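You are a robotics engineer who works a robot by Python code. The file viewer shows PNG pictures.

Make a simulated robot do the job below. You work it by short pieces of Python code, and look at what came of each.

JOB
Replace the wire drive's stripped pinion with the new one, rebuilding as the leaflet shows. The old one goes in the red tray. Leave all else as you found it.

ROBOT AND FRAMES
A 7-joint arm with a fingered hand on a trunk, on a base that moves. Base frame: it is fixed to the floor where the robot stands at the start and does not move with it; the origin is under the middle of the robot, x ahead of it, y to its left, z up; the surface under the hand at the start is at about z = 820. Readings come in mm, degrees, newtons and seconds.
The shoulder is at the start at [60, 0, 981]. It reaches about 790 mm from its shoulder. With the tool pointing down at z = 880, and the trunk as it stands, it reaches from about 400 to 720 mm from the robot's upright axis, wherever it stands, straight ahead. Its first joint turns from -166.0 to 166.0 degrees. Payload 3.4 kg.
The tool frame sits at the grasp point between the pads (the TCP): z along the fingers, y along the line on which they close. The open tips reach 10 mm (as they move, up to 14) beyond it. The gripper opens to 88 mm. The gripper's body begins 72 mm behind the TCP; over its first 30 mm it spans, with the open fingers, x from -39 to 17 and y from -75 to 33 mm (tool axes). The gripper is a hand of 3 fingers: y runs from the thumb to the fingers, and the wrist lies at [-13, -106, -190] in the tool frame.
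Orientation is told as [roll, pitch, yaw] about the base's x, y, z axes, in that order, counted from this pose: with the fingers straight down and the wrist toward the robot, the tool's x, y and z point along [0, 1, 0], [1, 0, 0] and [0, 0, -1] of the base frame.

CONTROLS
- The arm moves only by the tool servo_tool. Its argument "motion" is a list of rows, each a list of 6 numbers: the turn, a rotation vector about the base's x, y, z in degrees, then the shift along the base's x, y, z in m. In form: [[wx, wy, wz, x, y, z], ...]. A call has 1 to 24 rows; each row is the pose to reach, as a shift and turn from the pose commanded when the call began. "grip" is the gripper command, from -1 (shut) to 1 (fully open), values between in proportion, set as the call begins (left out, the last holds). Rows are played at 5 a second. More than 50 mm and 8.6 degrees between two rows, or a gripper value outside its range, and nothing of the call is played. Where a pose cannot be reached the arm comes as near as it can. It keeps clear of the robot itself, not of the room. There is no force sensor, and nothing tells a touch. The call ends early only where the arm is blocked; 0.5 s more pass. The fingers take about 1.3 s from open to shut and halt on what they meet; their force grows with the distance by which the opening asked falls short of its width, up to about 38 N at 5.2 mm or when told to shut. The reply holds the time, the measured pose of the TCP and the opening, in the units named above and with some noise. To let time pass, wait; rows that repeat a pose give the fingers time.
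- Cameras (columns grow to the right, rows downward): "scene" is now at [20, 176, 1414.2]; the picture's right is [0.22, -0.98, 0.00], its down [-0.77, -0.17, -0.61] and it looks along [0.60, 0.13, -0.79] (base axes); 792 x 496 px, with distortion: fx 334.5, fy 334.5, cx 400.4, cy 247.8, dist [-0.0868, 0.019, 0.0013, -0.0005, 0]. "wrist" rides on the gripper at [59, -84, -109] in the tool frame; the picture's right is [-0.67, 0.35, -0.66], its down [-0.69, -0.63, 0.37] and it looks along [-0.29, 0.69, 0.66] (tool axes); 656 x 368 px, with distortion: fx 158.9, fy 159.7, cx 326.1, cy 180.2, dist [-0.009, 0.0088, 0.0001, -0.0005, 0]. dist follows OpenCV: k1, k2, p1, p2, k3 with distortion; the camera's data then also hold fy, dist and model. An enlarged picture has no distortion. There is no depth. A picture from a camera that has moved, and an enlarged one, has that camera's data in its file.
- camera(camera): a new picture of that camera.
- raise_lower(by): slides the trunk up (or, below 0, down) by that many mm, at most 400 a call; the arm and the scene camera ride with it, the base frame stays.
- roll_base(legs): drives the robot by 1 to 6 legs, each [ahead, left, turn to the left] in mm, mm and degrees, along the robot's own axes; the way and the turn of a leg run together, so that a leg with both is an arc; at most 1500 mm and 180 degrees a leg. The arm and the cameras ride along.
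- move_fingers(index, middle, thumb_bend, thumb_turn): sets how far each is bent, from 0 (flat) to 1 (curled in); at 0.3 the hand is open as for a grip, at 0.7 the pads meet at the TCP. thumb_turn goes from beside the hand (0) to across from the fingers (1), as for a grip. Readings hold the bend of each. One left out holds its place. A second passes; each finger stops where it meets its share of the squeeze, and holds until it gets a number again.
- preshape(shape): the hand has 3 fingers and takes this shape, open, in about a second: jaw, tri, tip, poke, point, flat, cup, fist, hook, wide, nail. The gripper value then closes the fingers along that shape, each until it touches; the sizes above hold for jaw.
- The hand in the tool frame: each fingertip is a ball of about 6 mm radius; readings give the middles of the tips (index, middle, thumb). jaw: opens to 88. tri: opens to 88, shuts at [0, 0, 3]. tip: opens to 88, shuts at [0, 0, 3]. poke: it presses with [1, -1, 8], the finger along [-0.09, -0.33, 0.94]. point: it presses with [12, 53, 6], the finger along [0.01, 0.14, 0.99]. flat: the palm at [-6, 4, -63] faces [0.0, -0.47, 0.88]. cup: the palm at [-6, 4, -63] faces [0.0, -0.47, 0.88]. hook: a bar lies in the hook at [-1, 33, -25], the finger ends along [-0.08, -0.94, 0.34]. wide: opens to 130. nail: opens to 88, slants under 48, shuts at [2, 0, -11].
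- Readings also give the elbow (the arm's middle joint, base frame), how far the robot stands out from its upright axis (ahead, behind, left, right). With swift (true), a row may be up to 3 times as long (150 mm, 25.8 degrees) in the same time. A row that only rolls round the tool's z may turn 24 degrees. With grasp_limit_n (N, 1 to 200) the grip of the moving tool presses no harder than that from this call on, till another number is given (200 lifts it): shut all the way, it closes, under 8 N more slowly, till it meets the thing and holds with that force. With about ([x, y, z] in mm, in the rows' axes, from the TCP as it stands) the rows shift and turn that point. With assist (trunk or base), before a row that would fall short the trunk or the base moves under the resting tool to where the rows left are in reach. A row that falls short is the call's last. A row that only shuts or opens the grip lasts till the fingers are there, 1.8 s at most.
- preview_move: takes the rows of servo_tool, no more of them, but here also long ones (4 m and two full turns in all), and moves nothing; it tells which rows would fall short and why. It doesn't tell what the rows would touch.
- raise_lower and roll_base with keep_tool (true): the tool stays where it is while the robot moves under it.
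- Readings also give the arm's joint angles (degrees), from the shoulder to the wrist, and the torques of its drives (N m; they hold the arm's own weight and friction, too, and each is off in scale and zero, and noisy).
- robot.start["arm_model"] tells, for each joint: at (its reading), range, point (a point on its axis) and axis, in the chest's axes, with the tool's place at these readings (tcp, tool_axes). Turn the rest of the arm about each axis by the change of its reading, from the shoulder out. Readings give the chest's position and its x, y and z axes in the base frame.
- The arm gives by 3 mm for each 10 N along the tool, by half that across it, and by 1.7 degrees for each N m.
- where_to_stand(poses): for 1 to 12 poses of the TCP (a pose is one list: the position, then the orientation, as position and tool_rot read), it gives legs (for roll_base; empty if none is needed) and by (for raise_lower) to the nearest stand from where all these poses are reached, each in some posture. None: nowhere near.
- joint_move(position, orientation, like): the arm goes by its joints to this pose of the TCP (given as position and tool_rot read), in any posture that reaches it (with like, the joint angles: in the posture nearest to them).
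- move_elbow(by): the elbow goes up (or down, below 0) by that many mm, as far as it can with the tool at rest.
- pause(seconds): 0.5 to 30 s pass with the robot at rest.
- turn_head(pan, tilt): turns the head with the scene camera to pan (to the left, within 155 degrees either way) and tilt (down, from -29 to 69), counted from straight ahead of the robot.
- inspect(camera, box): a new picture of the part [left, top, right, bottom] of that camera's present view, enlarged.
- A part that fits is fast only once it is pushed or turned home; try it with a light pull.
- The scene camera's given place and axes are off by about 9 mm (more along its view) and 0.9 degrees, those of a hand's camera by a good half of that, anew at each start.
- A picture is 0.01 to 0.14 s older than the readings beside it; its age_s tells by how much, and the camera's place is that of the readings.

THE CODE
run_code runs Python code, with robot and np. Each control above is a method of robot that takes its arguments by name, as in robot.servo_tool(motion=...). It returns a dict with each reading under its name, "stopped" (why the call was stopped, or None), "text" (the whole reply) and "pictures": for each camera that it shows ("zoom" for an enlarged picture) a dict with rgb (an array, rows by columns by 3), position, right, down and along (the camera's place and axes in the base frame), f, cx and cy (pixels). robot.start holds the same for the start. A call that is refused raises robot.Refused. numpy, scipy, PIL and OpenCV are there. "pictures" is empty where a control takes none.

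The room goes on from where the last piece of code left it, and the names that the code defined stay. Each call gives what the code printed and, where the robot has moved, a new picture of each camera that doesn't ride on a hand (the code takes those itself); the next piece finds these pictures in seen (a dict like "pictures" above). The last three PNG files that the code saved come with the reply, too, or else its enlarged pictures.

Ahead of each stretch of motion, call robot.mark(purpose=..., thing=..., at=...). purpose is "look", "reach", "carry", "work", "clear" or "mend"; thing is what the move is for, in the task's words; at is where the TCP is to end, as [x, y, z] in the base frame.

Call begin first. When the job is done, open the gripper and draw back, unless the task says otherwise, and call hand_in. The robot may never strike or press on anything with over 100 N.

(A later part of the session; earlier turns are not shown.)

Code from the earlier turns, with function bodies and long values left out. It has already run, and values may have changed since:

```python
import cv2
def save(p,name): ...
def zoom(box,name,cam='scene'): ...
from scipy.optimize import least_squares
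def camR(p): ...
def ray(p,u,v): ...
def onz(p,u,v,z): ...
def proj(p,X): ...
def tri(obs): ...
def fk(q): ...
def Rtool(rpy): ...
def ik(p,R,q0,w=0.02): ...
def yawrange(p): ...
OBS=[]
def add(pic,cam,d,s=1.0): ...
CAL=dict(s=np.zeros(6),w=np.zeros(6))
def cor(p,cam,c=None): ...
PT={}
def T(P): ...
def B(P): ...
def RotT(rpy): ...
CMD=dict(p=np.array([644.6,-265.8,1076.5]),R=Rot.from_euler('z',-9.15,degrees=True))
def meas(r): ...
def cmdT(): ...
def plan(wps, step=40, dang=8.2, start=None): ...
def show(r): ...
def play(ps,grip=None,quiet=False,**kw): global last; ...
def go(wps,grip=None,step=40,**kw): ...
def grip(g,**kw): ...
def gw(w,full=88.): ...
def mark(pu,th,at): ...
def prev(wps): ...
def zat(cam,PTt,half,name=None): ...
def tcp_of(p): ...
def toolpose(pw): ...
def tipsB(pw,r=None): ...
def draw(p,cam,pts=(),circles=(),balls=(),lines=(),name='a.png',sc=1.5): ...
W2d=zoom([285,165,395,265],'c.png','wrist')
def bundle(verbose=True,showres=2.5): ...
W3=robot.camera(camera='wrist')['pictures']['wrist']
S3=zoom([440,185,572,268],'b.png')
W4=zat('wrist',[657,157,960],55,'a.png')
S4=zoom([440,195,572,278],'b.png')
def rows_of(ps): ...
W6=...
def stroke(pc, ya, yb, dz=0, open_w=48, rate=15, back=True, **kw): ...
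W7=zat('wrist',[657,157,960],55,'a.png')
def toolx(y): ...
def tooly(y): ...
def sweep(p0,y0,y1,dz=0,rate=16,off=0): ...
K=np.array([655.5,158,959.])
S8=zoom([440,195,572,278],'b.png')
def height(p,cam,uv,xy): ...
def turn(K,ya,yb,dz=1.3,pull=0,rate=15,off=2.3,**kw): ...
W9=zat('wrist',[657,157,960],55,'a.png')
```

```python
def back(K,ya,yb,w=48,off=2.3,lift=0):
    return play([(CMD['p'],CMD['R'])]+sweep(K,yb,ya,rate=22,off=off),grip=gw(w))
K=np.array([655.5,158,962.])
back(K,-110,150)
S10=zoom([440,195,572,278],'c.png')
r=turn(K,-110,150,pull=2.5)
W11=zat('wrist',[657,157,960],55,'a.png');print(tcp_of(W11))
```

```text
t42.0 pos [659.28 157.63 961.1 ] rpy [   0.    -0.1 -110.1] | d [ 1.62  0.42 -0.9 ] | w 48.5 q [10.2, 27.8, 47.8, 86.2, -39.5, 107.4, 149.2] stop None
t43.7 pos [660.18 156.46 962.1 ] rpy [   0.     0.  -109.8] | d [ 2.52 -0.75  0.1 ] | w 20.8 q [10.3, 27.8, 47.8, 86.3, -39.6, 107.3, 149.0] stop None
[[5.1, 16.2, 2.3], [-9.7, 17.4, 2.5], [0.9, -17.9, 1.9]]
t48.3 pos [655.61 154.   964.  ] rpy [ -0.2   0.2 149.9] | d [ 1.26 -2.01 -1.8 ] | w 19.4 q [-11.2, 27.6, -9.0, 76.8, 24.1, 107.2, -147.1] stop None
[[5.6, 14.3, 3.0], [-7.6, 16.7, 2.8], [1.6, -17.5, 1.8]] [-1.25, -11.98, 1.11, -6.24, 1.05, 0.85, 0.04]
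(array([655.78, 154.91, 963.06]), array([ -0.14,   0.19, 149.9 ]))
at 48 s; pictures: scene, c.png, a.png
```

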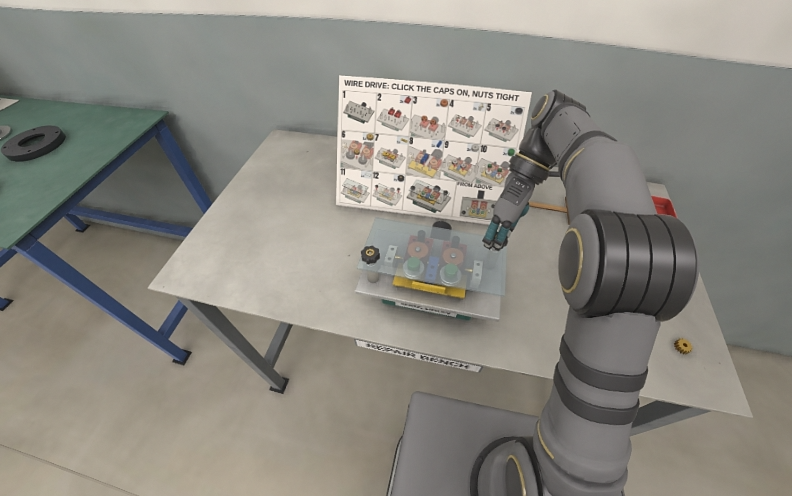

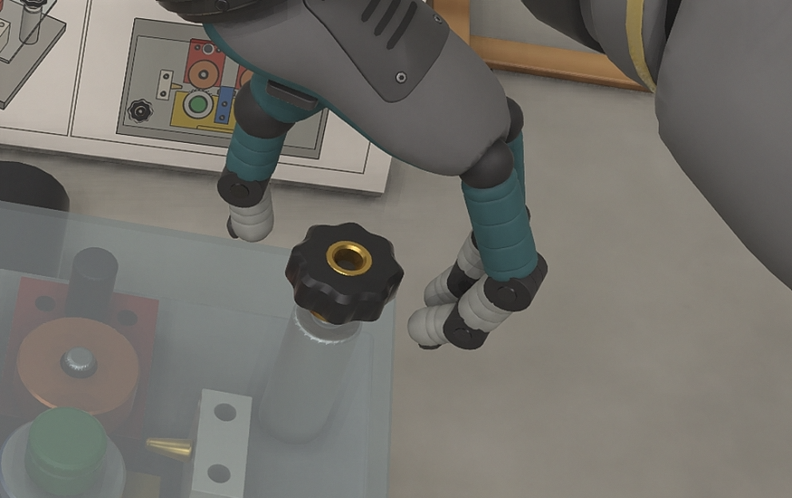

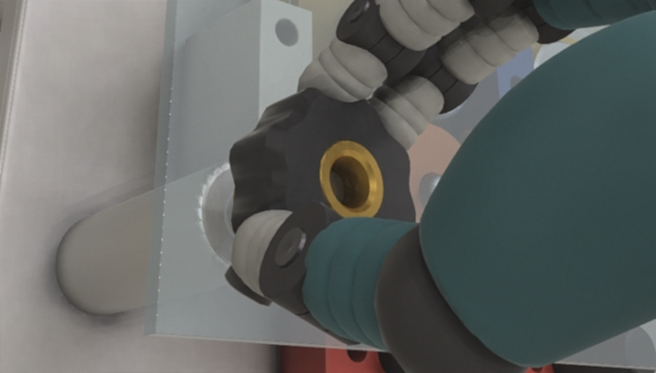

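```python
def locate(p,cam,d,sp=0.8,sr=0.06):
    c=cor(p,cam);X=np.array([PT[n] if isinstance(n,str) else B(np.array(n,float)) for n in d]);uv=np.array(list(d.values()),float)
    s=least_squares(lambda x:np.r_[(proj(cor(c,cam,x),X)-uv).ravel(),x[:3]/sp,x[3:]/sr],np.zeros(6))
    print(' locate',s.x,s.fun[:-6]);return cor(c,cam,s.x)
def hz(c,uv,xy):
    o,d=ray(c,*uv);o=T(o);d=T(d);s=np.dot(np.array(xy)-o[:2],d[:2])/np.dot(d[:2],d[:2]);return o+s*d
for p,d,uv in[(W6,dict(wh2=(273,30),covBR=(139,335)),(337,182)),(W7,dict(wh2=(270,39),covBR=(134,341)),(334,188)),(W9,dict(wh2=(289,33),covBR=(143,331)),(350,178)),(W11,dict(wh2=(287,32),covBR=(146,334)),(351,179))]:
    print(hz(locate(p,'w',d),uv,[656.9,156.9]))
print(height(S10,'s',(349,258),[656.9,156.9]))
```

```text
locate [-2.95 11.19 26.06  0.93 -0.25 -0.29] [  9.56  44.    -6.74 -26.11]
[662.78 159.15 954.8 ]
 locate [-2.79  9.54 26.17  0.93 -0.26 -0.29] [ 10.05  45.01  -7.06 -27.21]
[662.63 159.17 955.5 ]
 locate [-4.32 10.3  24.83  0.94 -0.23 -0.29] [  9.32  44.61  -6.9  -26.81]
[662.67 159.34 956.4 ]
 locate [-4.67 10.53 25.18  0.91 -0.21 -0.28] [  8.6   44.48  -6.57 -26.88]
[662.48 159.05 957.42]
[656.86 156.7  964.54]
at 48 s; pictures: none, as the robot has not moved
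```

```python
for p,d,uv in[(W6,dict(wh1=(273,30),covBR=(139,335)),(337,182)),(W7,dict(wh1=(270,39),covBR=(134,341)),(334,188)),(W9,dict(wh1=(289,33),covBR=(143,331)),(350,178)),(W11,dict(wh1=(287,32),covBR=(146,334)),(351,179))]:
    print(hz(locate(p,'w',d),uv,[656.9,156.9]))
```

```text
locate [ 1.22  0.28  0.12 -0.01  0.02  0.03] [-1.71 -0.74  1.41  0.55]
[657.23 157.04 963.65]
 locate [ 1.6  -0.98  0.77 -0.02 -0.01  0.01] [-0.55 -0.13  0.74 -0.15]
[657.11 156.99 964.38]
 locate [ 0.51  0.04 -0.14 -0.02  0.02  0.02] [-1.26 -0.89  0.94  0.59]
[657.32 157.09 965.66]
 locate [-0.06 -0.27  0.14 -0.02  0.03  0.02] [-1.6  -0.67  1.04  0.38]
[656.86 156.88 966.49]
at 48 s; pictures: none, as the robot has not moved
```

```python
def brass(p,uv,rad=50):
    hsv=cv2.cvtColor(p['rgb'],cv2.COLOR_RGB2HSV);m=((hsv[...,0]>14)&(hsv[...,0]<30)&(hsv[...,1]>130)&(hsv[...,2]>70)).astype(np.uint8)
    yy,xx=np.mgrid[:m.shape[0],:m.shape[1]];m[(xx-uv[0])**2+(yy-uv[1])**2>rad**2]=0
    m=cv2.morphologyEx(m,cv2.MORPH_OPEN,np.ones((2,2),np.uint8))
    pts=cv2.convexHull(cv2.findNonZero(m));mm=cv2.moments(pts);return mm['m10']/mm['m00'],mm['m01']/mm['m00']
def track(ref,uv,p,h=18,s=45):
    g=lambda q:cv2.cvtColor(q['rgb'],cv2.COLOR_RGB2GRAY).astype(np.float32)
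    a=cv2.copyMakeBorder(g(ref),100,100,100,100,cv2.BORDER_REPLICATE);b=cv2.copyMakeBorder(g(p),100,100,100,100,cv2.BORDER_REPLICATE)
    u,v=int(round(uv[0]))+100,int(round(uv[1]))+100
    m=cv2.matchTemplate(b[v-h-s:v+h+s+1,u-h-s:u+h+s+1],a[v-h:v+h+1,u-h:u+h+1],cv2.TM_CCOEFF_NORMED)
    _,sc,_,(x,y)=cv2.minMaxLoc(m);sub=lambda l,c,r:0.5*(l-r)/(l-2*c+r)
    dx=sub(*m[y,x-1:x+2]) if 0<x<2*s else 0;dy=sub(*m[y-1:y+2,x]) if 0<y<2*s else 0
    return (uv[0]+x+dx-s,uv[1]+y+dy-s)
def knobh(p):
    return hz(locate(p,'w',dict(wh1=track(W11,(287,32),p),covBR=track(W11,(146,334),p))),brass(p,(345,180),60),[656.9,156.9])[2]
print(knobh(W11))
hR=[knobh(W11)];nR=4
for i in range(3):
    K=np.array([655.5,158,hR[-1]-3.3])
    back(K,-110,150);r=turn(K,-110,150,dz=1,pull=2.5,rate=20);nR+=1
    Wk=zat('wrist',[657,157,hR[-1]-6],55,'abc'[i]+'.png');hR.append(knobh(Wk));print(nR,hR)
    if hR[-1]-hR[-2]>1.8 or hR[-1]-hR[-2]<0.4:break
```

```text
locate [-0.06 -0.27  0.14 -0.02  0.03  0.02] [-1.61 -0.67  1.04  0.38]
966.5726625859359
 locate [-0.06 -0.27  0.14 -0.02  0.03  0.02] [-1.61 -0.67  1.04  0.38]
t53.1 pos [658.07 155.11 963.3 ] rpy [  -0.1   -0.2 -110.2] | d [ 0.41 -2.11  0.03] | w 47.6 q [10.4, 27.6, 47.8, 86.3, -39.4, 107.5, 149.1] stop None
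t55.0 pos [660.28 154.56 961.6 ] rpy [   0.     0.  -110.1] | d [ 2.62 -2.66 -1.67] | w 20.6 q [10.5, 27.6, 47.7, 86.5, -39.4, 107.3, 149.1] stop None
[[0.2, 16.5, 3.1], [-9.7, 14.1, 3.6], [3.2, -19.4, 1.6]]
t58.8 pos [654.45 155.54 966.3 ] rpy [  0.2   0.1 150. ] | d [ 0.1  -0.47 -0.47] | w 18.4 q [-10.3, 27.7, -7.6, 75.9, 23.6, 107.9, -146.3] stop None
[[4.5, 13.6, 2.5], [-11.4, 14.0, 3.8], [3.2, -18.0, 2.6]] [-0.56, -10.15, 0.43, -5.97, 0.76, -0.12, -0.01]
 locate [ 0.59 -0.44  0.31 -0.02  0.02  0.02] [-1.38 -0.64  1.06  0.31]
5 [np.float64(966.5726625859359), np.float64(971.3237896259584)]
at 59 s; pictures: scene, a.png
```

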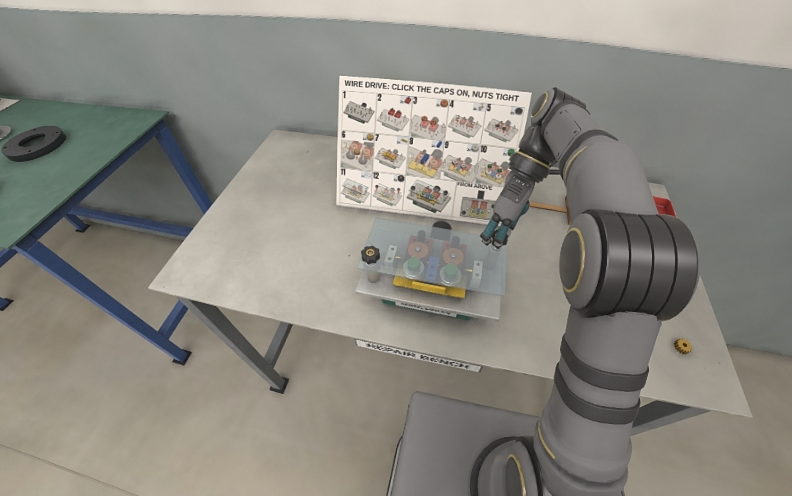

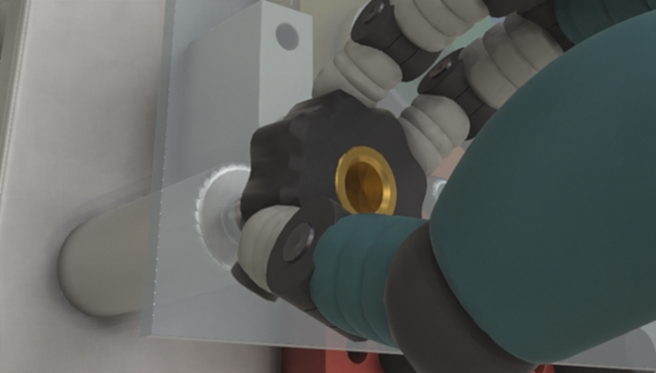

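```python
p=cmdT()[0]
mark('carry','right nut',[700,30,836])
r=go([([p[0],p[1],988],150,8),([662,135,1000],140),([695,45,960],85),([700,30,875],40),([700,30,850],30,15)])
Wa=zat('wrist',[700,30,845],55,'a.png');print(tcp_of(Wa),r['fingertips'])
Sa=zat('scene',[680,90,900],80,'b.png')
```

```text
t63.3 pos [700.75  29.82 848.8 ] rpy [ 0.   0.1 30.1] | d [ 0.75 -0.18 -1.2 ] | w 19.1 q [-3.3, 13.8, -23.3, 120.7, 62.3, 36.9, -97.1] stop None
(array([701.41,  29.69, 848.68]), array([ 0.09,  0.14, 30.33])) [[4.6, 14.6, 2.2], [-10.1, 15.8, 2.9], [3.2, -18.0, 2.6]]
at 63 s; pictures: scene, a.png, b.png
```

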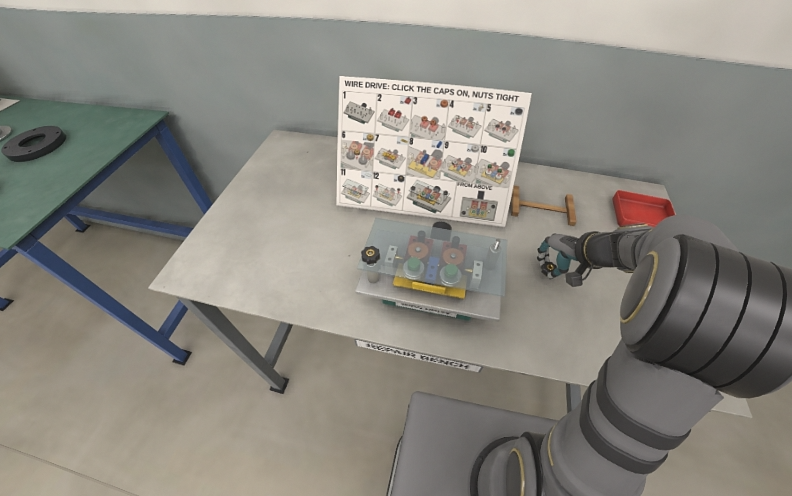

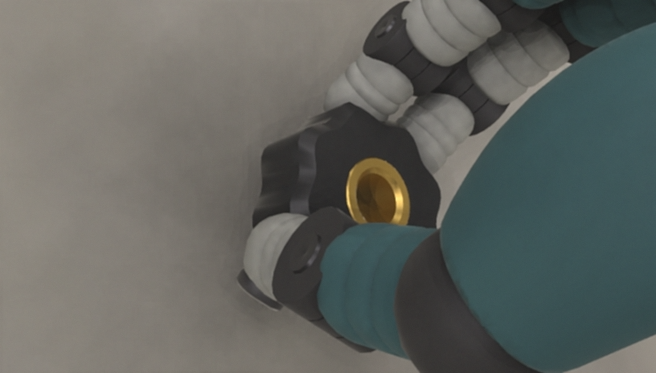

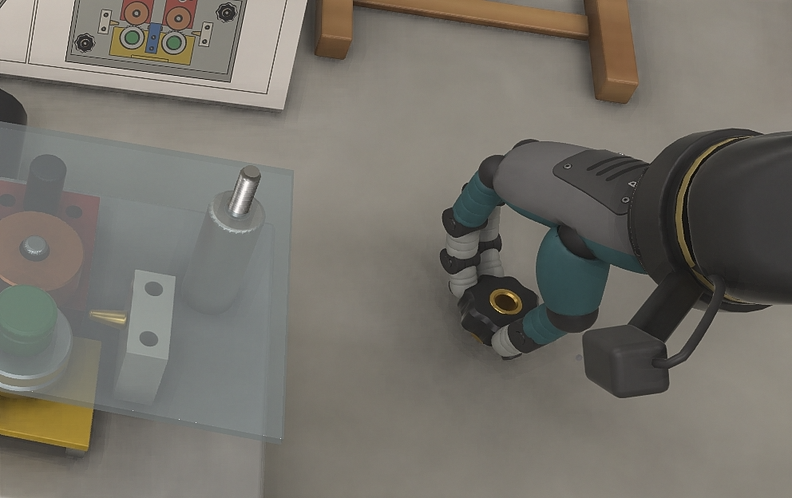

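```python
def brasspts(p,uv,rad):
    hsv=cv2.cvtColor(p['rgb'],cv2.COLOR_RGB2HSV);m=((hsv[...,0]>12)&(hsv[...,0]<30)&(hsv[...,1]>110)&(hsv[...,2]>70)).astype(np.uint8)
    yy,xx=np.mgrid[:m.shape[0],:m.shape[1]];m[(xx-uv[0])**2+(yy-uv[1])**2>rad**2]=0
    m=cv2.morphologyEx(m,cv2.MORPH_OPEN,np.ones((2,2),np.uint8))
    return cv2.convexHull(cv2.findNonZero(m))[:,0].astype(float)
def fitcircle(views,c0,r0,fixr=False,fixn=False):
    rays=[[ [T(x) for x in ray(c,*uv)] for uv in pts] for c,pts in views]
    O=np.array([r[0] for v in rays for r in v]);D=np.array([r[1] for v in rays for r in v])
    def res(x):
        n=np.array([x[3],x[4],1.]);n/=np.linalg.norm(n);s=((x[:3]-O)@n)/(D@n);P=O+s[:,None]*D
        return np.r_[(np.linalg.norm(P-x[:3],axis=1)-x[5])/0.15,(x[5]-r0)*(100 if fixr else .01),x[3:5]*(1e4 if fixn else .01),(x[:3]-c0)*.01]
    s=least_squares(res,np.r_[c0,0,0,r0],loss='soft_l1');return s.x[:3],np.degrees(np.arctan(s.x[3:5])),s.x[5],np.sqrt(np.mean(s.fun**2))*.15
print(fitcircle([(cor(W4,'w'),brasspts(W4,(337,174),55)),(cor(S4,'s'),brasspts(S4,(346,265),28))],[657,157,962],6))
Sb=zat('scene',[700,30,852],40,'b.png')
uv=proj(cor(Sb,'s'),B([700,27,854]))[0];print(uv)
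pw=brasspts(Wa,(378,194),50);pw=pw[pw[:,1]<221]
print(fitcircle([(cor(Wa,'w'),pw),(cor(Sb,'s'),brasspts(Sb,uv,50))],[700,30,854],6))
```

```text
(array([656.57, 155.56, 962.14]), array([-0.23,  0.7 ]), np.float64(6.764184090871016), np.float64(0.3991949848176975))
[407.92 247.2 ]
(array([701.44,  25.31, 852.47]), array([-2.8 , -1.18]), np.float64(6.65673866291223), np.float64(0.2553194796365736))
at 63 s; pictures: b.png
```

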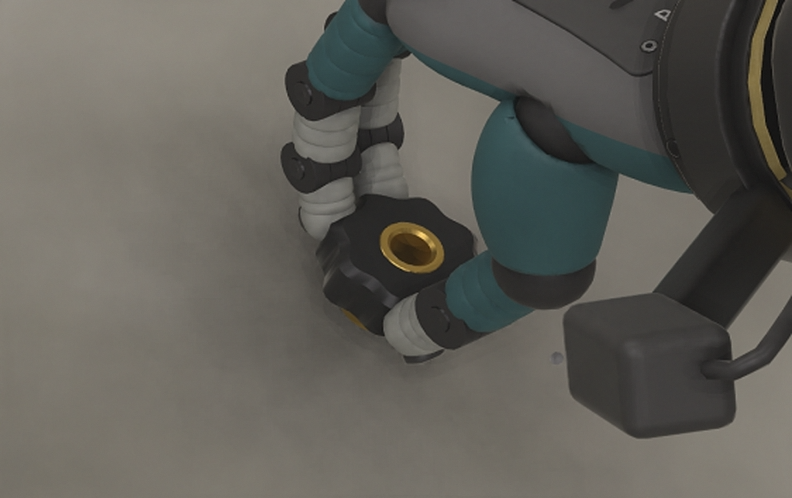

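```python
t0=last['joint torques']
r=go([([700,30,841],30,5),([700,30,837.5],30,2)]);print(t0,r['joint torques'])
Wa=zat('wrist',[700,28,836],55,'a.png');Sb=zat('scene',[700,30,842],40,'b.png')
uv=proj(cor(Sb,'s'),B([701,25,841]))[0];pw=brasspts(Wa,proj(cor(Wa,'w'),B([701,25,841]))[0],55)
print(fitcircle([(cor(Wa,'w'),pw[pw[:,1]<pw[:,1].max()-3]),(cor(Sb,'s'),brasspts(Sb,uv,50))],[700,30,842],6))
```

```text
t64.4 pos [703.17  30.52 838.7 ] rpy [-0.1  0.1 29.8] | d [3.17 0.52 1.2 ] | w 19.7 q [-2.7, 15.1, -22.5, 121.2, 65.0, 35.8, -99.6] stop None
[0.06, -7.02, -0.25, -4.28, 0.35, -0.02, 0.07] [0.72, -6.34, -0.5, -3.88, 0.2, -0.1, 0.06]
(array([704.14,  24.86, 841.21]), array([1.24, 1.48]), np.float64(6.902255354677654), np.float64(0.21457008233480002))
at 64 s; pictures: scene, a.png, b.png
```

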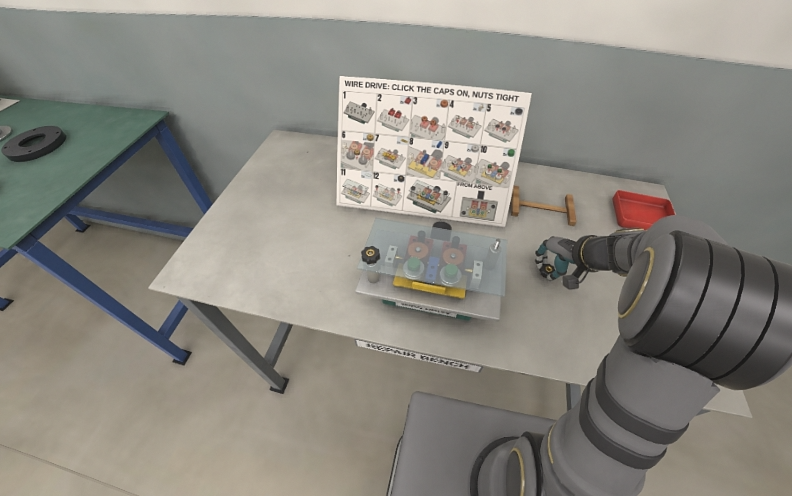

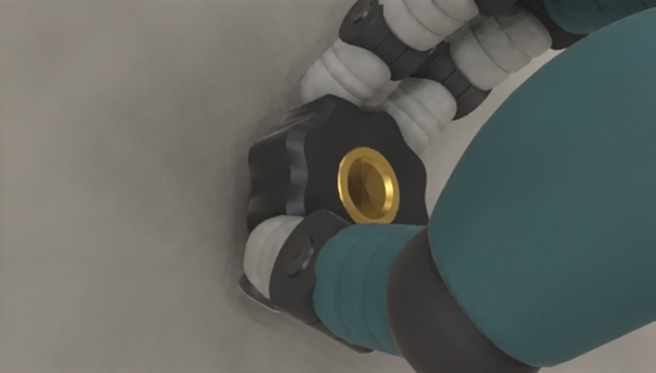

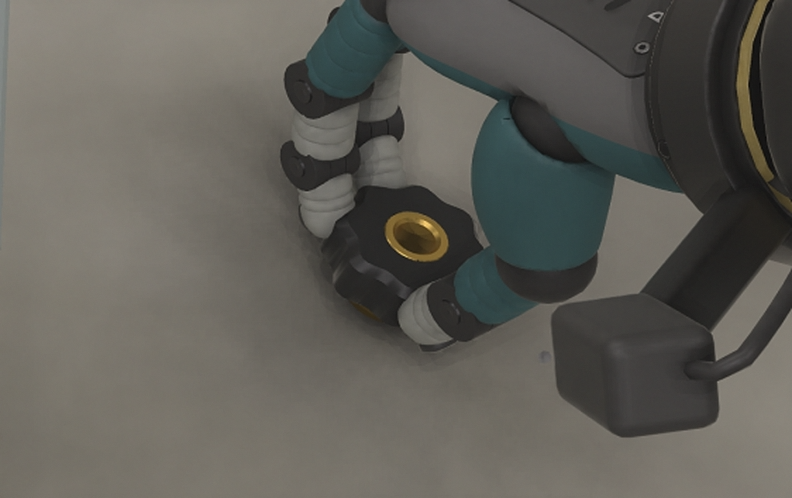

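```python
PARK=dict(knobR=np.array([704.1,24.9,841.2]))
mark('clear','right nut',[700,30,900])
KL=np.array([578,373.5,961.5])
ps=[(CMD['p'],CMD['R'])]*3+plan([([700,30,865],30,14),([695,45,940],15),([675,110,1005],-5),([600,330,1010],-70),([579,373,995],-88),([579,373,990],-90)])
print(len(ps),robot.preview_move(motion=rows_of(ps[:24]))['text'])
play(ps[:7],grip=gw(50))
mark('reach','left nut',[579,373,958])
r=play(ps[7:])
Wa=zat('wrist',KL,55,'a.png');Sb=zat('scene',KL,66,'b.png');Sc=zat('scene',[680,100,900],80,'c.png');print(tcp_of(Wa))
```

```text
22 every row is in reach
fingertips at the last pose, as now bent (base frame): [[636.0, 261.0, 987.0], [620.0, 259.0, 987.0], [635.0, 292.0, 988.0]]
t67.4 pos [696.93  47.74 942.3 ] rpy [-0.3 -0.3 14.7] | d [1.93 2.74 2.3 ] | w 48.4 q [-11.4, -4.1, -22.8, 121.2, 27.8, 31.3, -46.5] stop None
t71.0 pos [580.59 370.79 991.9 ] rpy [ -0.2   0.  -89.9] | d [ 1.59 -2.21  1.9 ] | w 48.4 q [-54.9, 34.4, 1.6, 60.7, -22.4, 115.3, 142.3] stop None
(array([579.06, 371.29, 992.64]), array([ -0.16,   0.07, -89.96]))
at 71 s; pictures: scene, a.png, b.png, c.png
```

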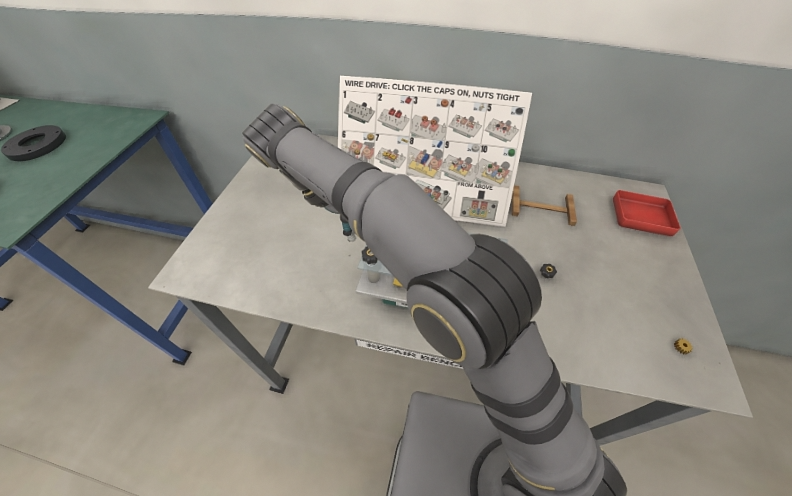

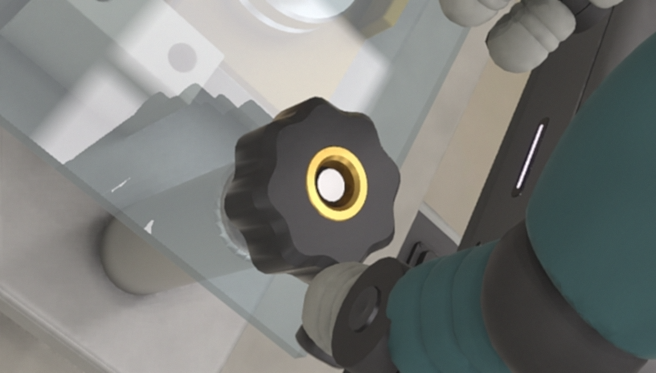

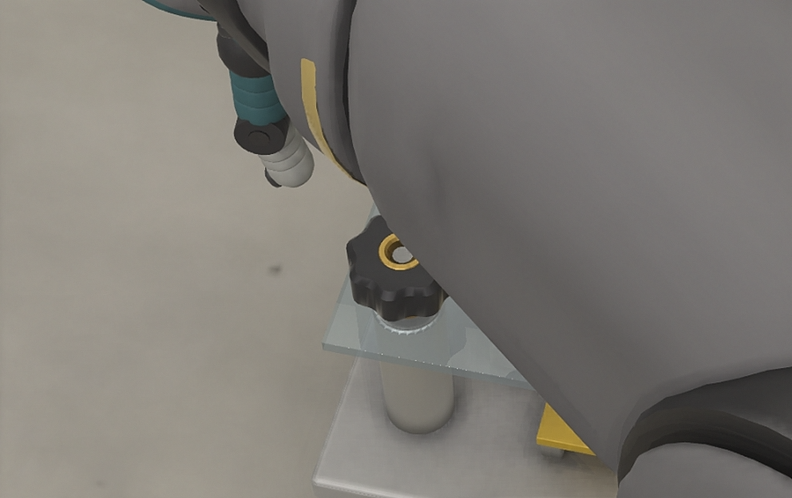

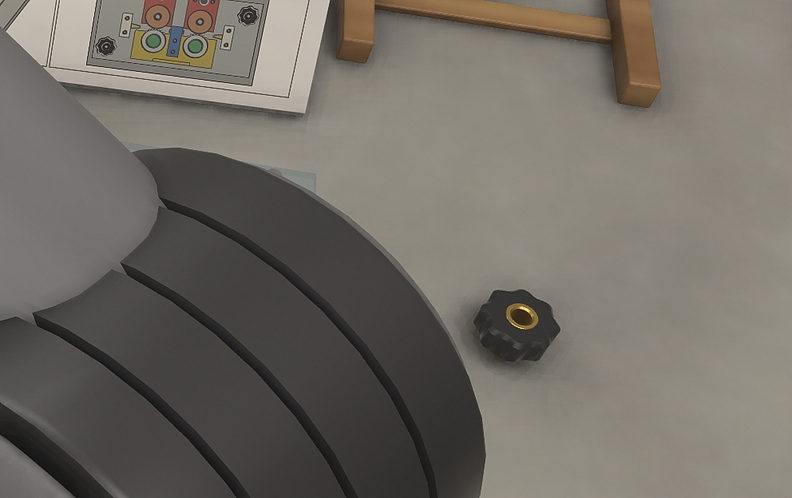

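```python
W12=Wa;S12=Sb
add(W12,'w',dict(knobL=(337.3,183),wl1=(182,57)));add(S12,'s',dict(covFL=(322,343)))
add(W4,'w',dict(knobR=(337,174),covBR=(177,56)));add(S4,'s',dict(knobR=(346,265),wh2=(224.5,413),wh1=(218.5,475)))
add(W6,'w',dict(wh1=(273,30),covBR=(139,335)));add(W11,'w',dict(wh1=(287,32),covBR=(146,334)));add(W9,'w',dict(wh1=(289,33),covBR=(143,331)))
from scipy.sparse import lil_matrix
key=lambda p:tuple(np.round(p['position'],2))
KT=[] # fingertips: (tip_tool, wristpic, pic, cam,u,v,s)
t2=[[4.8,33.8,2.8],[-8.9,34.1,2.9],[-0.1,-34.8,3.1]]
KT+=[(t2[0],W2d,W2d,'w',284,81,2),(t2[1],W2d,W2d,'w',316,112,2),(t2[1],W3,S3,'s',461,319,2),(t2[2],W3,S3,'s',256,209,6),(t2[0],W4,S4,'s',459,313,2),(t2[1],W4,S4,'s',444,346,2),(t2[2],W4,S4,'s',249,236,6)]
PN={}
def fproj(c,X):
    x=(np.atleast_2d(X)-c['position'])@camR(c).T
    if 'dist' in c: return proj(c,X)
    return x[:,:2]/x[:,2:]*c['f']+[c['cx'],c['cy']]
def bundle(verbose=True,showres=2.5):
    names=sorted({o[0] for o in OBS if sum(1 for k in OBS if k[0]==o[0])>1});ix={n:i for i,n in enumerate(names)}
    for n in names:
        if n not in PT: PT[n]=tri([(cor(o[1],o[2]),o[3],o[4]) for o in OBS if o[0]==n])[0]
    pics={};[pics.setdefault(id(o[1]),(o[1],o[2],[]))[2].append(o) for o in OBS if o[0] in names]
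    keys=sorted({key(p) for p,c,_ in pics.values() if c=='w'}|{key(k[1]) for k in KT});nk=len(keys)
    def res(x,pr=False):
        c=dict(s=x[:6],w=x[6:12]);N=x[12:12+6*nk].reshape(-1,6);P=x[12+6*nk:].reshape(-1,3);out=[]
        def cc(p,cam): return cor(p,cam,c[cam]+(N[keys.index(key(p))] if cam=='w' else 0))
        for p,cam,os_ in pics.values():
            e=fproj(cc(p,cam),P[[ix[o[0]] for o in os_]])-np.array([o[3:5] for o in os_])
            if pr:[print('  res',cam,p['position'],o[0],ee) for o,ee in zip(os_,e) if np.linalg.norm(ee)>showres]
            out.append((e/np.array([[o[5]] for o in os_])).ravel())
        for t,pw,p,cam,u,v,s in KT:
            tp,Rt=toolpose(cor(pw,'w',N[keys.index(key(pw))]))
            e=fproj(cc(p,cam),tp+Rt@np.array(t))[0]-[u,v];out.append(e/s)
            if pr and verbose:print('  tip',cam,e)
        out.append(x[:12]/np.array([5,5,7,.6,.6,.6,3,3,4,.35,.35,.35]));out.append((N/np.array([.6,.6,.6,.06,.06,.06])).ravel())
        return np.concatenate(out)
    s=least_squares(res,np.r_[CAL['s'],CAL['w'],np.concatenate([PN.get(k,np.zeros(6)) for k in keys]),np.concatenate([PT[n] for n in names])],loss='soft_l1',f_scale=1.5,max_nfev=25)
    CAL['s'],CAL['w']=s.x[:6],s.x[6:12];res(s.x,True)
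    for k,v in zip(keys,s.x[12:12+6*nk].reshape(-1,6)):PN[k]=v
    for n,P in zip(names,s.x[12+6*nk:].reshape(-1,3)): PT[n]=P
    print('rms',np.sqrt(np.mean(s.fun**2)),CAL)
    if verbose:
        print(np.array([PN[k] for k in keys]))
        for n in names: print(n,T(PT[n]))
bundle()
```

```text
res s [  20.   176.  1414.2] yelFR [-4.56 -0.22]
  res w [ 361.3 -172.7 1186.1] covFR [-3.59 -1.5 ]
  res s [  20.   176.  1414.2] r3 [ 0.71 -3.38]
  res w [ 652.3  148.2 1137.5] newp [3.55 0.55]
  res w [ 767.9   97.2 1105.6] r3 [-1.07  2.67]
  tip w [0.7  0.83]
  tip w [-1.5  -0.63]
  tip s [-0.42 -0.58]
  tip s [-6.22 -1.92]
  tip s [1.18 0.74]
  tip s [ 1.07 -1.23]
  tip s [-4.79 -1.52]
rms 0.7082006628086932 {'s': array([  6.22,   2.92, -10.23,  -0.6 ,   0.53,  -0.17]), 'w': array([ 1.99, -4.14, -7.11,  0.28,  0.42,  0.2 ])}
[[ 0.02  0.09 -0.32  0.03 -0.   -0.01]
 [ 0.31 -0.05  0.59  0.   -0.04 -0.01]
 [ 0.83  0.17  0.06 -0.   -0.01  0.01]
 [-0.4  -0.34  0.07 -0.01  0.02 -0.  ]
 [ 0.11 -0.03 -0.14 -0.01 -0.    0.  ]
 [-0.16 -0.09 -0.05 -0.    0.01 -0.  ]
 [-0.49  0.84 -0.54  0.02  0.02 -0.  ]
 [ 0.17 -0.21  0.6  -0.    0.01  0.02]]
bl1 [583.37 265.   917.83]
bl2 [601.92 264.58 918.77]
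capL [594.01 298.   933.77]
capR [596.41 231.01 930.26]
covBL [678.94 393.08 940.76]
covBR [678.64 136.46 939.71]
covFL [556.02 392.28 940.36]
covFR [555.56 136.31 938.62]
knobL [577.35 372.63 963.55]
knobR [657.06 156.45 962.03]
newp [ 587.5  -237.2   829.26]
opinL [636.79 298.32 918.92]
opinR [638.12 230.95 916.74]
r1 [871.2  103.64 830.49]
r3 [866.35 -36.01 834.1 ]
r4 [967.2  -53.24 834.04]
r5 [867.56 -53.   833.35]
tBR [1095.38 -334.76  817.  ]
wh1 [605.3  182.95 914.37]
wh2 [629.06 182.81 914.5 ]
wl1 [605.16 346.92 915.71]
wl2 [629.88 346.81 915.03]
yelFL [560.04 330.13 903.39]
yelFR [562.68 198.17 898.44]
at 71 s; pictures: none, as the robot has not moved
```

```python
K=np.array([576.3,373.5,958.5]);ya,yb=-88,165
pe=K+2.3*toolx(ya)
r=go([(pe+[0,0,6],ya,14),(pe,ya,4)])
print(robot.preview_move(motion=rows_of(sweep(K,ya,yb,off=2.3)))['text'])
Wa=zat('wrist',KL,55,'a.png');print(tcp_of(Wa))
def intool(pw,X): p,Rt=toolpose(pw);return Rt.T@(B(X)-p)
print(intool(Wa,onzT:=T(onz(cor(Wa,'w'),*brass(Wa,(335,180),60),963))),onzT)
```

```text
t72.2 pos [579.72 371.77 960.2 ] rpy [ -0.1  -0.2 -87.9] | d [ 1.12 -1.81  1.7 ] | w 48.4 q [-55.1, 34.2, 2.0, 67.2, -22.5, 109.1, 143.3] stop None
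every row is in reach
fingertips at the last pose, as now bent (base frame): [[599.0, 281.0, 956.0], [604.0, 294.0, 956.0], [658.0, 260.0, 957.0]]
(array([578.72, 371.7 , 959.35]), array([ -0.17,  -0.12, -87.86]))
[-1.53 -0.5  -3.64] [577.19 372.16 963.  ]
at 72 s; pictures: scene, a.png
```

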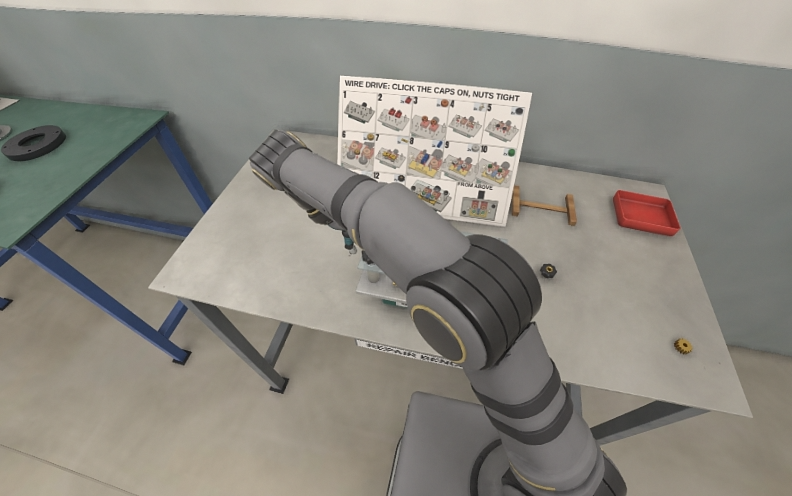

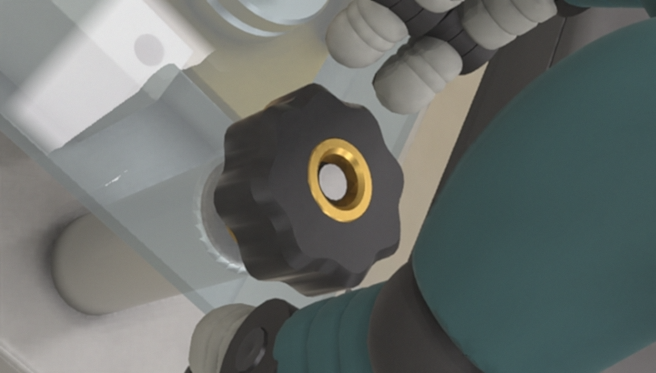

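```python
mark('work','left nut',K)
r=turn(K,ya,yb,dz=1,rate=16)
W13=zat('wrist',KL,55,'a.png')
K[2]+=1
back(K,ya,yb);Wb=zat('wrist',KL,55,'b.png');print(hz(cor(Wb,'w'),brass(Wb,(340,180),60),[577.3,372.4]))
r=turn(K,ya,yb,dz=1,rate=20)
W14=zat('wrist',KL,55,'c.png')
```

```text
t73.9 pos [580.43 372.39 959.2 ] rpy [ -0.1  -0.1 -88.1] | d [ 1.83 -1.19  0.7 ] | w 22.0 q [-55.1, 34.3, 1.9, 67.1, -22.5, 109.1, 143.4] stop None
[[4.8, 16.0, 3.0], [-9.7, 17.0, 2.7], [0.6, -18.2, 1.5]]
t78.1 pos [575.41 368.94 959.4 ] rpy [  0.2   0.1 164.9] | d [-0.29 -2.33 -0.1 ] | w 17.4 q [-43.5, 32.7, -11.4, 70.0, 33.4, 103.2, -131.9] stop None
[[4.6, 14.2, 3.0], [-11.0, 14.7, 3.0], [3.5, -17.8, 2.3]] [0.53, -10.83, -0.57, -4.97, 0.16, -0.35, -0.05]
t82.8 pos [578.88 371.33 958.9 ] rpy [  0.3  -0.3 -88. ] | d [ 0.28 -2.25 -0.6 ] | w 47.6 q [-56.2, 34.0, 0.3, 67.6, -22.0, 108.7, 143.3] stop None
[576.63 372.86 961.22]
t84.6 pos [578.5  371.77 958.6 ] rpy [  0.3  -0.3 -87.9] | d [-0.1  -1.81 -0.9 ] | w 21.4 q [-56.3, 34.0, 0.4, 67.6, -22.0, 108.7, 143.3] stop None
[[4.2, 16.8, 2.7], [-9.3, 17.0, 3.0], [0.2, -19.5, 2.2]]
t88.1 pos [576.61 368.43 960.1 ] rpy [ -0.1   0.  165.2] | d [ 0.91 -2.85 -0.4 ] | w 17.9 q [-43.7, 32.7, -12.1, 70.0, 33.7, 103.4, -132.8] stop None
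[[5.2, 14.8, 2.8], [-9.2, 16.5, 3.4], [1.5, -16.6, 3.0]] [-0.05, -10.65, -0.06, -6.57, 0.78, -0.95, -0.14]
at 88 s; pictures: scene, a.png, b.png, c.png
```

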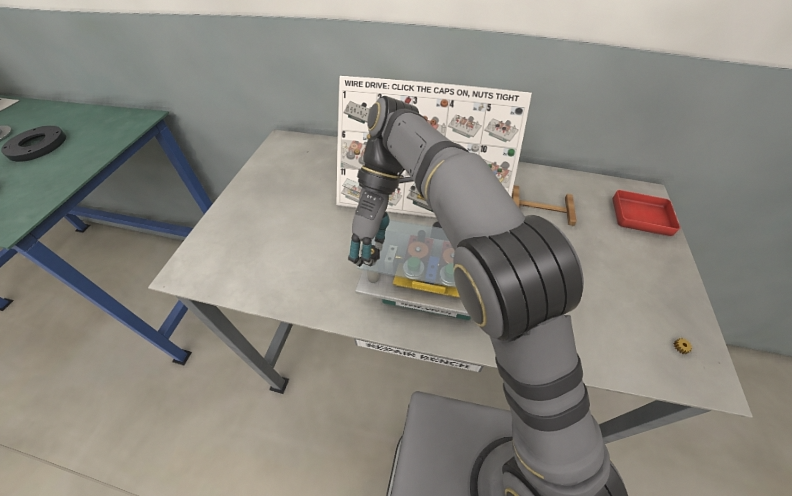

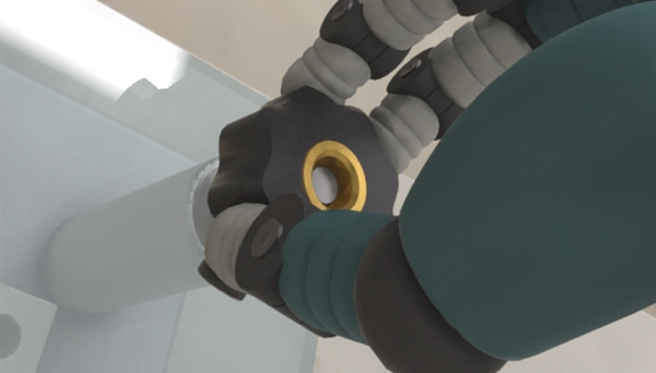

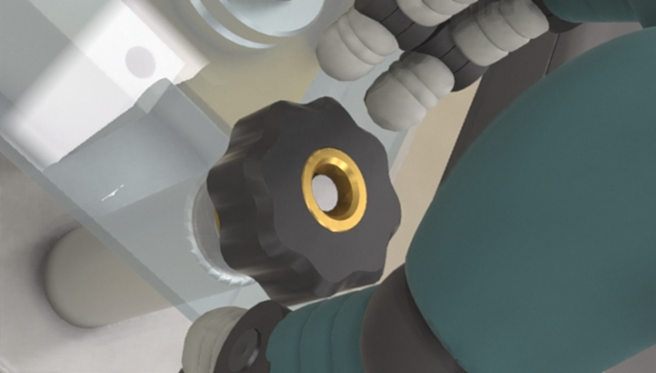

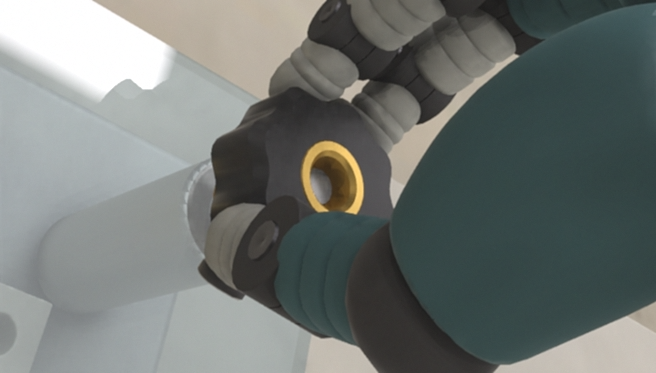

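```python
for i in range(3):
    K[2]+=1
    back(K,ya,yb);r=turn(K,ya,yb,dz=1,rate=20,pull=3 if i==2 else 0)
    Wk=zat('wrist',KL,55,'abc'[i]+'.png')
```

```text
t92.8 pos [579.52 371.74 960.8 ] rpy [  0.1  -0.1 -88. ] | d [ 0.92 -1.84  0.3 ] | w 48.1 q [-55.9, 34.0, 0.8, 67.4, -22.2, 108.9, 143.3] stop None
t94.7 pos [580.13 372.34 960.1 ] rpy [  0.2  -0.1 -87.9] | d [ 1.53 -1.24 -0.4 ] | w 19.6 q [-55.9, 34.1, 0.8, 67.3, -22.3, 108.8, 143.2] stop None
[[4.9, 16.2, 3.2], [-8.8, 17.5, 3.2], [1.2, -18.8, 1.5]]
t98.3 pos [576.93 368.99 960.7 ] rpy [ -0.1   0.1 164.9] | d [ 1.22 -2.29 -0.8 ] | w 19.6 q [-43.8, 32.7, -12.1, 70.0, 33.8, 103.5, -132.2] stop None
[[5.2, 14.6, 1.3], [-7.8, 16.6, 3.1], [2.2, -18.1, 2.3]] [-0.65, -10.88, 0.79, -5.71, 0.98, 0.13, 0.01]
t103.1 pos [579.98 372.01 963.4 ] rpy [  0.   -0.2 -88. ] | d [ 1.38 -1.57  1.9 ] | w 47.5 q [-55.9, 34.2, 0.7, 66.7, -22.1, 109.4, 142.8] stop None
t104.9 pos [579.48 372.64 961.9 ] rpy [  0.   -0.2 -87.7] | d [ 0.88 -0.94  0.4 ] | w 20.1 q [-55.9, 34.3, 0.7, 66.7, -22.1, 109.3, 142.6] stop None
[[3.5, 17.0, 3.1], [-11.2, 15.7, 2.9], [0.7, -19.1, 1.6]]
t108.7 pos [577.16 373.18 963.7 ] rpy [ -0.5   0.3 165.2] | d [1.46 1.9  1.2 ] | w 18.0 q [-44.2, 32.7, -12.6, 69.4, 34.1, 103.7, -132.5] stop None
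[[5.1, 16.7, 2.9], [-10.6, 14.5, 2.8], [1.9, -18.3, 1.8]] [2.61, -10.27, -2.09, -3.93, -0.9, 1.45, 0.31]
t113.5 pos [579.05 373.99 963.8 ] rpy [ -0.   -0.1 -88.2] | d [0.46 0.41 1.3 ] | w 48.6 q [-55.9, 34.4, 0.7, 66.2, -22.1, 109.8, 143.1] stop None
t115.3 pos [579.63 373.58 963.3 ] rpy [ -0.1  -0.2 -88. ] | d [ 1.03 -0.    0.8 ] | w 19.3 q [-55.9, 34.4, 0.7, 66.3, -22.1, 109.6, 142.9] stop None
[[5.8, 16.1, 2.9], [-9.4, 16.8, 4.1], [1.7, -18.2, 2.4]]
t119.0 pos [576.94 368.89 965.4 ] rpy [  0.1   0.2 164.9] | d [ 1.24 -2.39 -1.1 ] | w 17.6 q [-43.4, 32.6, -11.5, 69.1, 33.5, 104.0, -131.5] stop None
[[6.4, 13.6, 3.0], [-9.8, 18.3, 3.2], [-1.7, -17.3, 2.9]] [-0.32, -10.9, 0.48, -5.97, 0.85, -0.19, -0.04]
at 119 s; pictures: scene, a.png, b.png, c.png
```

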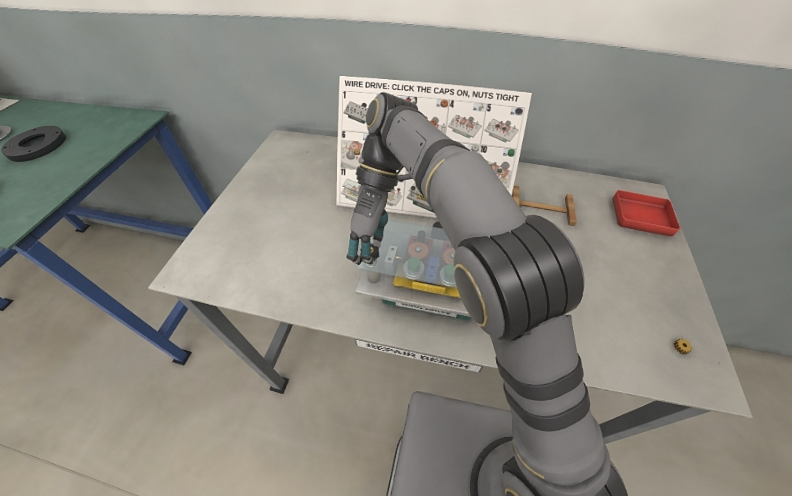

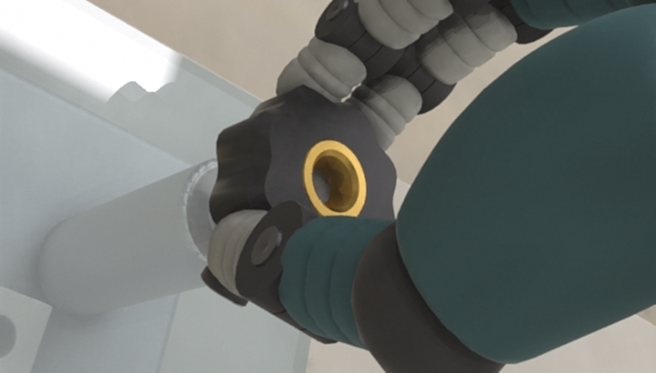

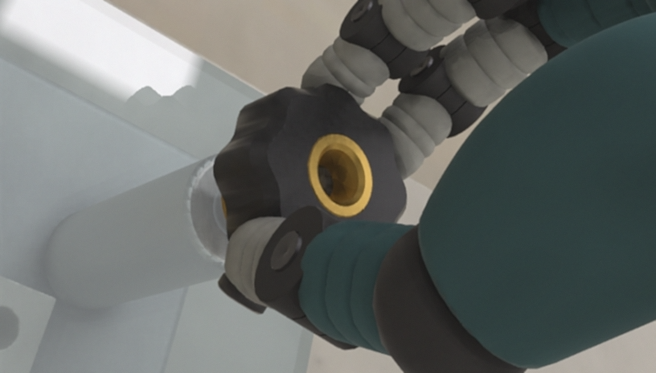

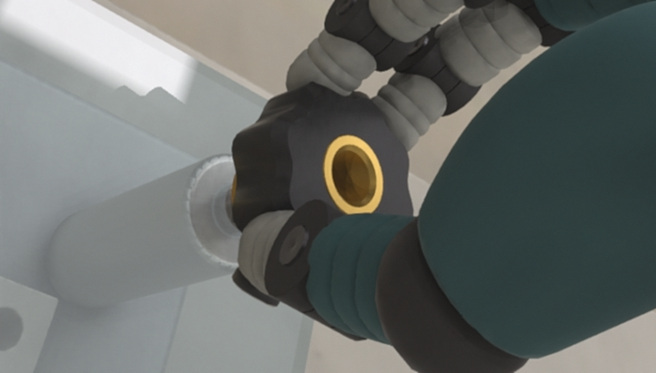

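```python
p=cmdT()[0]
mark('carry','left nut',[610,520,837])
r=go([([p[0],p[1],p[2]+6],yb,3)])
assert meas(r)[0][2]>p[2]+3
ps=plan([([p[0],p[1],990],yb,9),([582,395,998],152),([605,505,965],90),([610,520,875],48),([610,520,850],40,13)])
print(robot.preview_move(motion=rows_of(ps[:24]))['text'],len(ps))
r=play(ps)
Wa=zat('wrist',[610,520,848],55,'a.png');Sb=zat('scene',[610,520,852],40,'b.png')
```

```text
t119.7 pos [576.8  370.38 974.1 ] rpy [  0.2   0.1 164.9] | d [ 1.1  -0.89  1.6 ] | w 17.6 q [-43.2, 32.7, -11.3, 67.9, 33.5, 105.1, -130.9] stop None
every row is in reach
fingertips at the last pose, as now bent (base frame): [[695.0, 428.0, 847.0], [707.0, 415.0, 847.0], [672.0, 405.0, 848.0]] 20
t124.3 pos [610.96 517.24 849.7 ] rpy [-0.1  0.1 40.2] | d [ 0.96 -2.76 -0.3 ] | w 17.2 q [-88.4, 38.7, -42.7, 92.6, 33.5, 23.6, -6.3] stop None
at 124 s; pictures: scene, a.png, b.png
```

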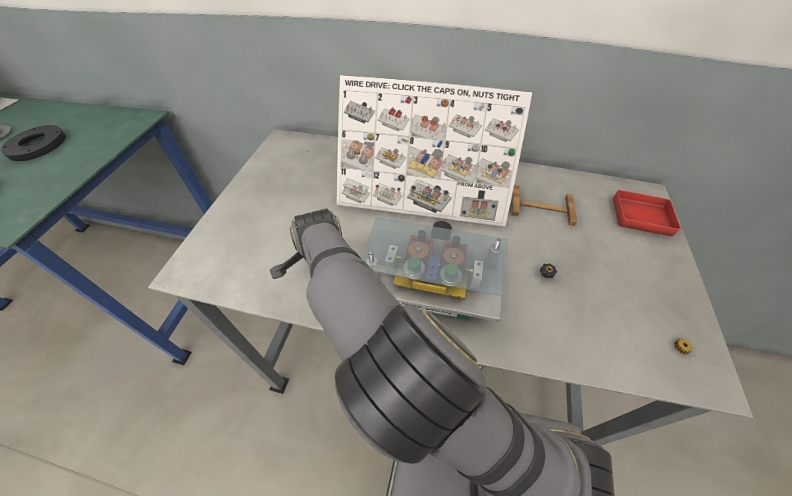

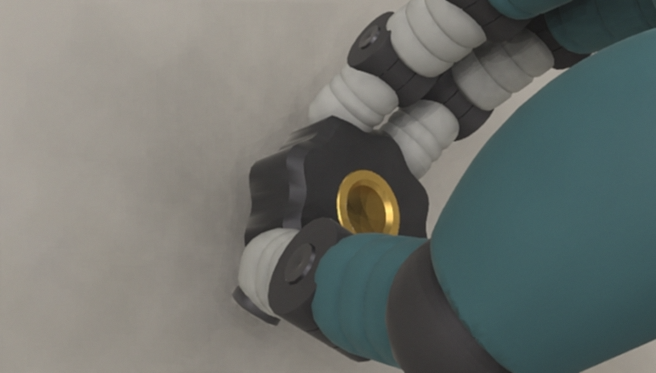

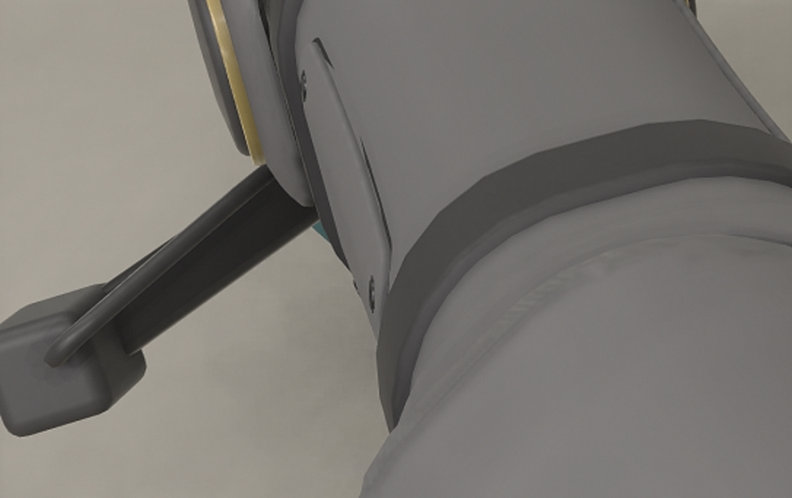

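```python
r=go([([610,520,841],40,5),([610,520,837.3],40,2)]);print(r['joint torques'])
Wa=zat('wrist',[610,517,836],55,'a.png')
Sr=zoom([490,165,640,259],'b.png');Sd=zoom([355,215,520,318],'c.png')
```

```text
t125.8 pos [609.82 519.89 839.1 ] rpy [-0.2  0.1 40. ] | d [-0.18 -0.11  1.8 ] | w 18.4 q [-87.8, 40.0, -41.7, 92.6, 34.1, 22.2, -6.2] stop None
[-0.14, -8.13, -2.67, -3.82, -0.08, -0.13, 0.08]
at 126 s; pictures: scene, a.png, b.png, c.png
```

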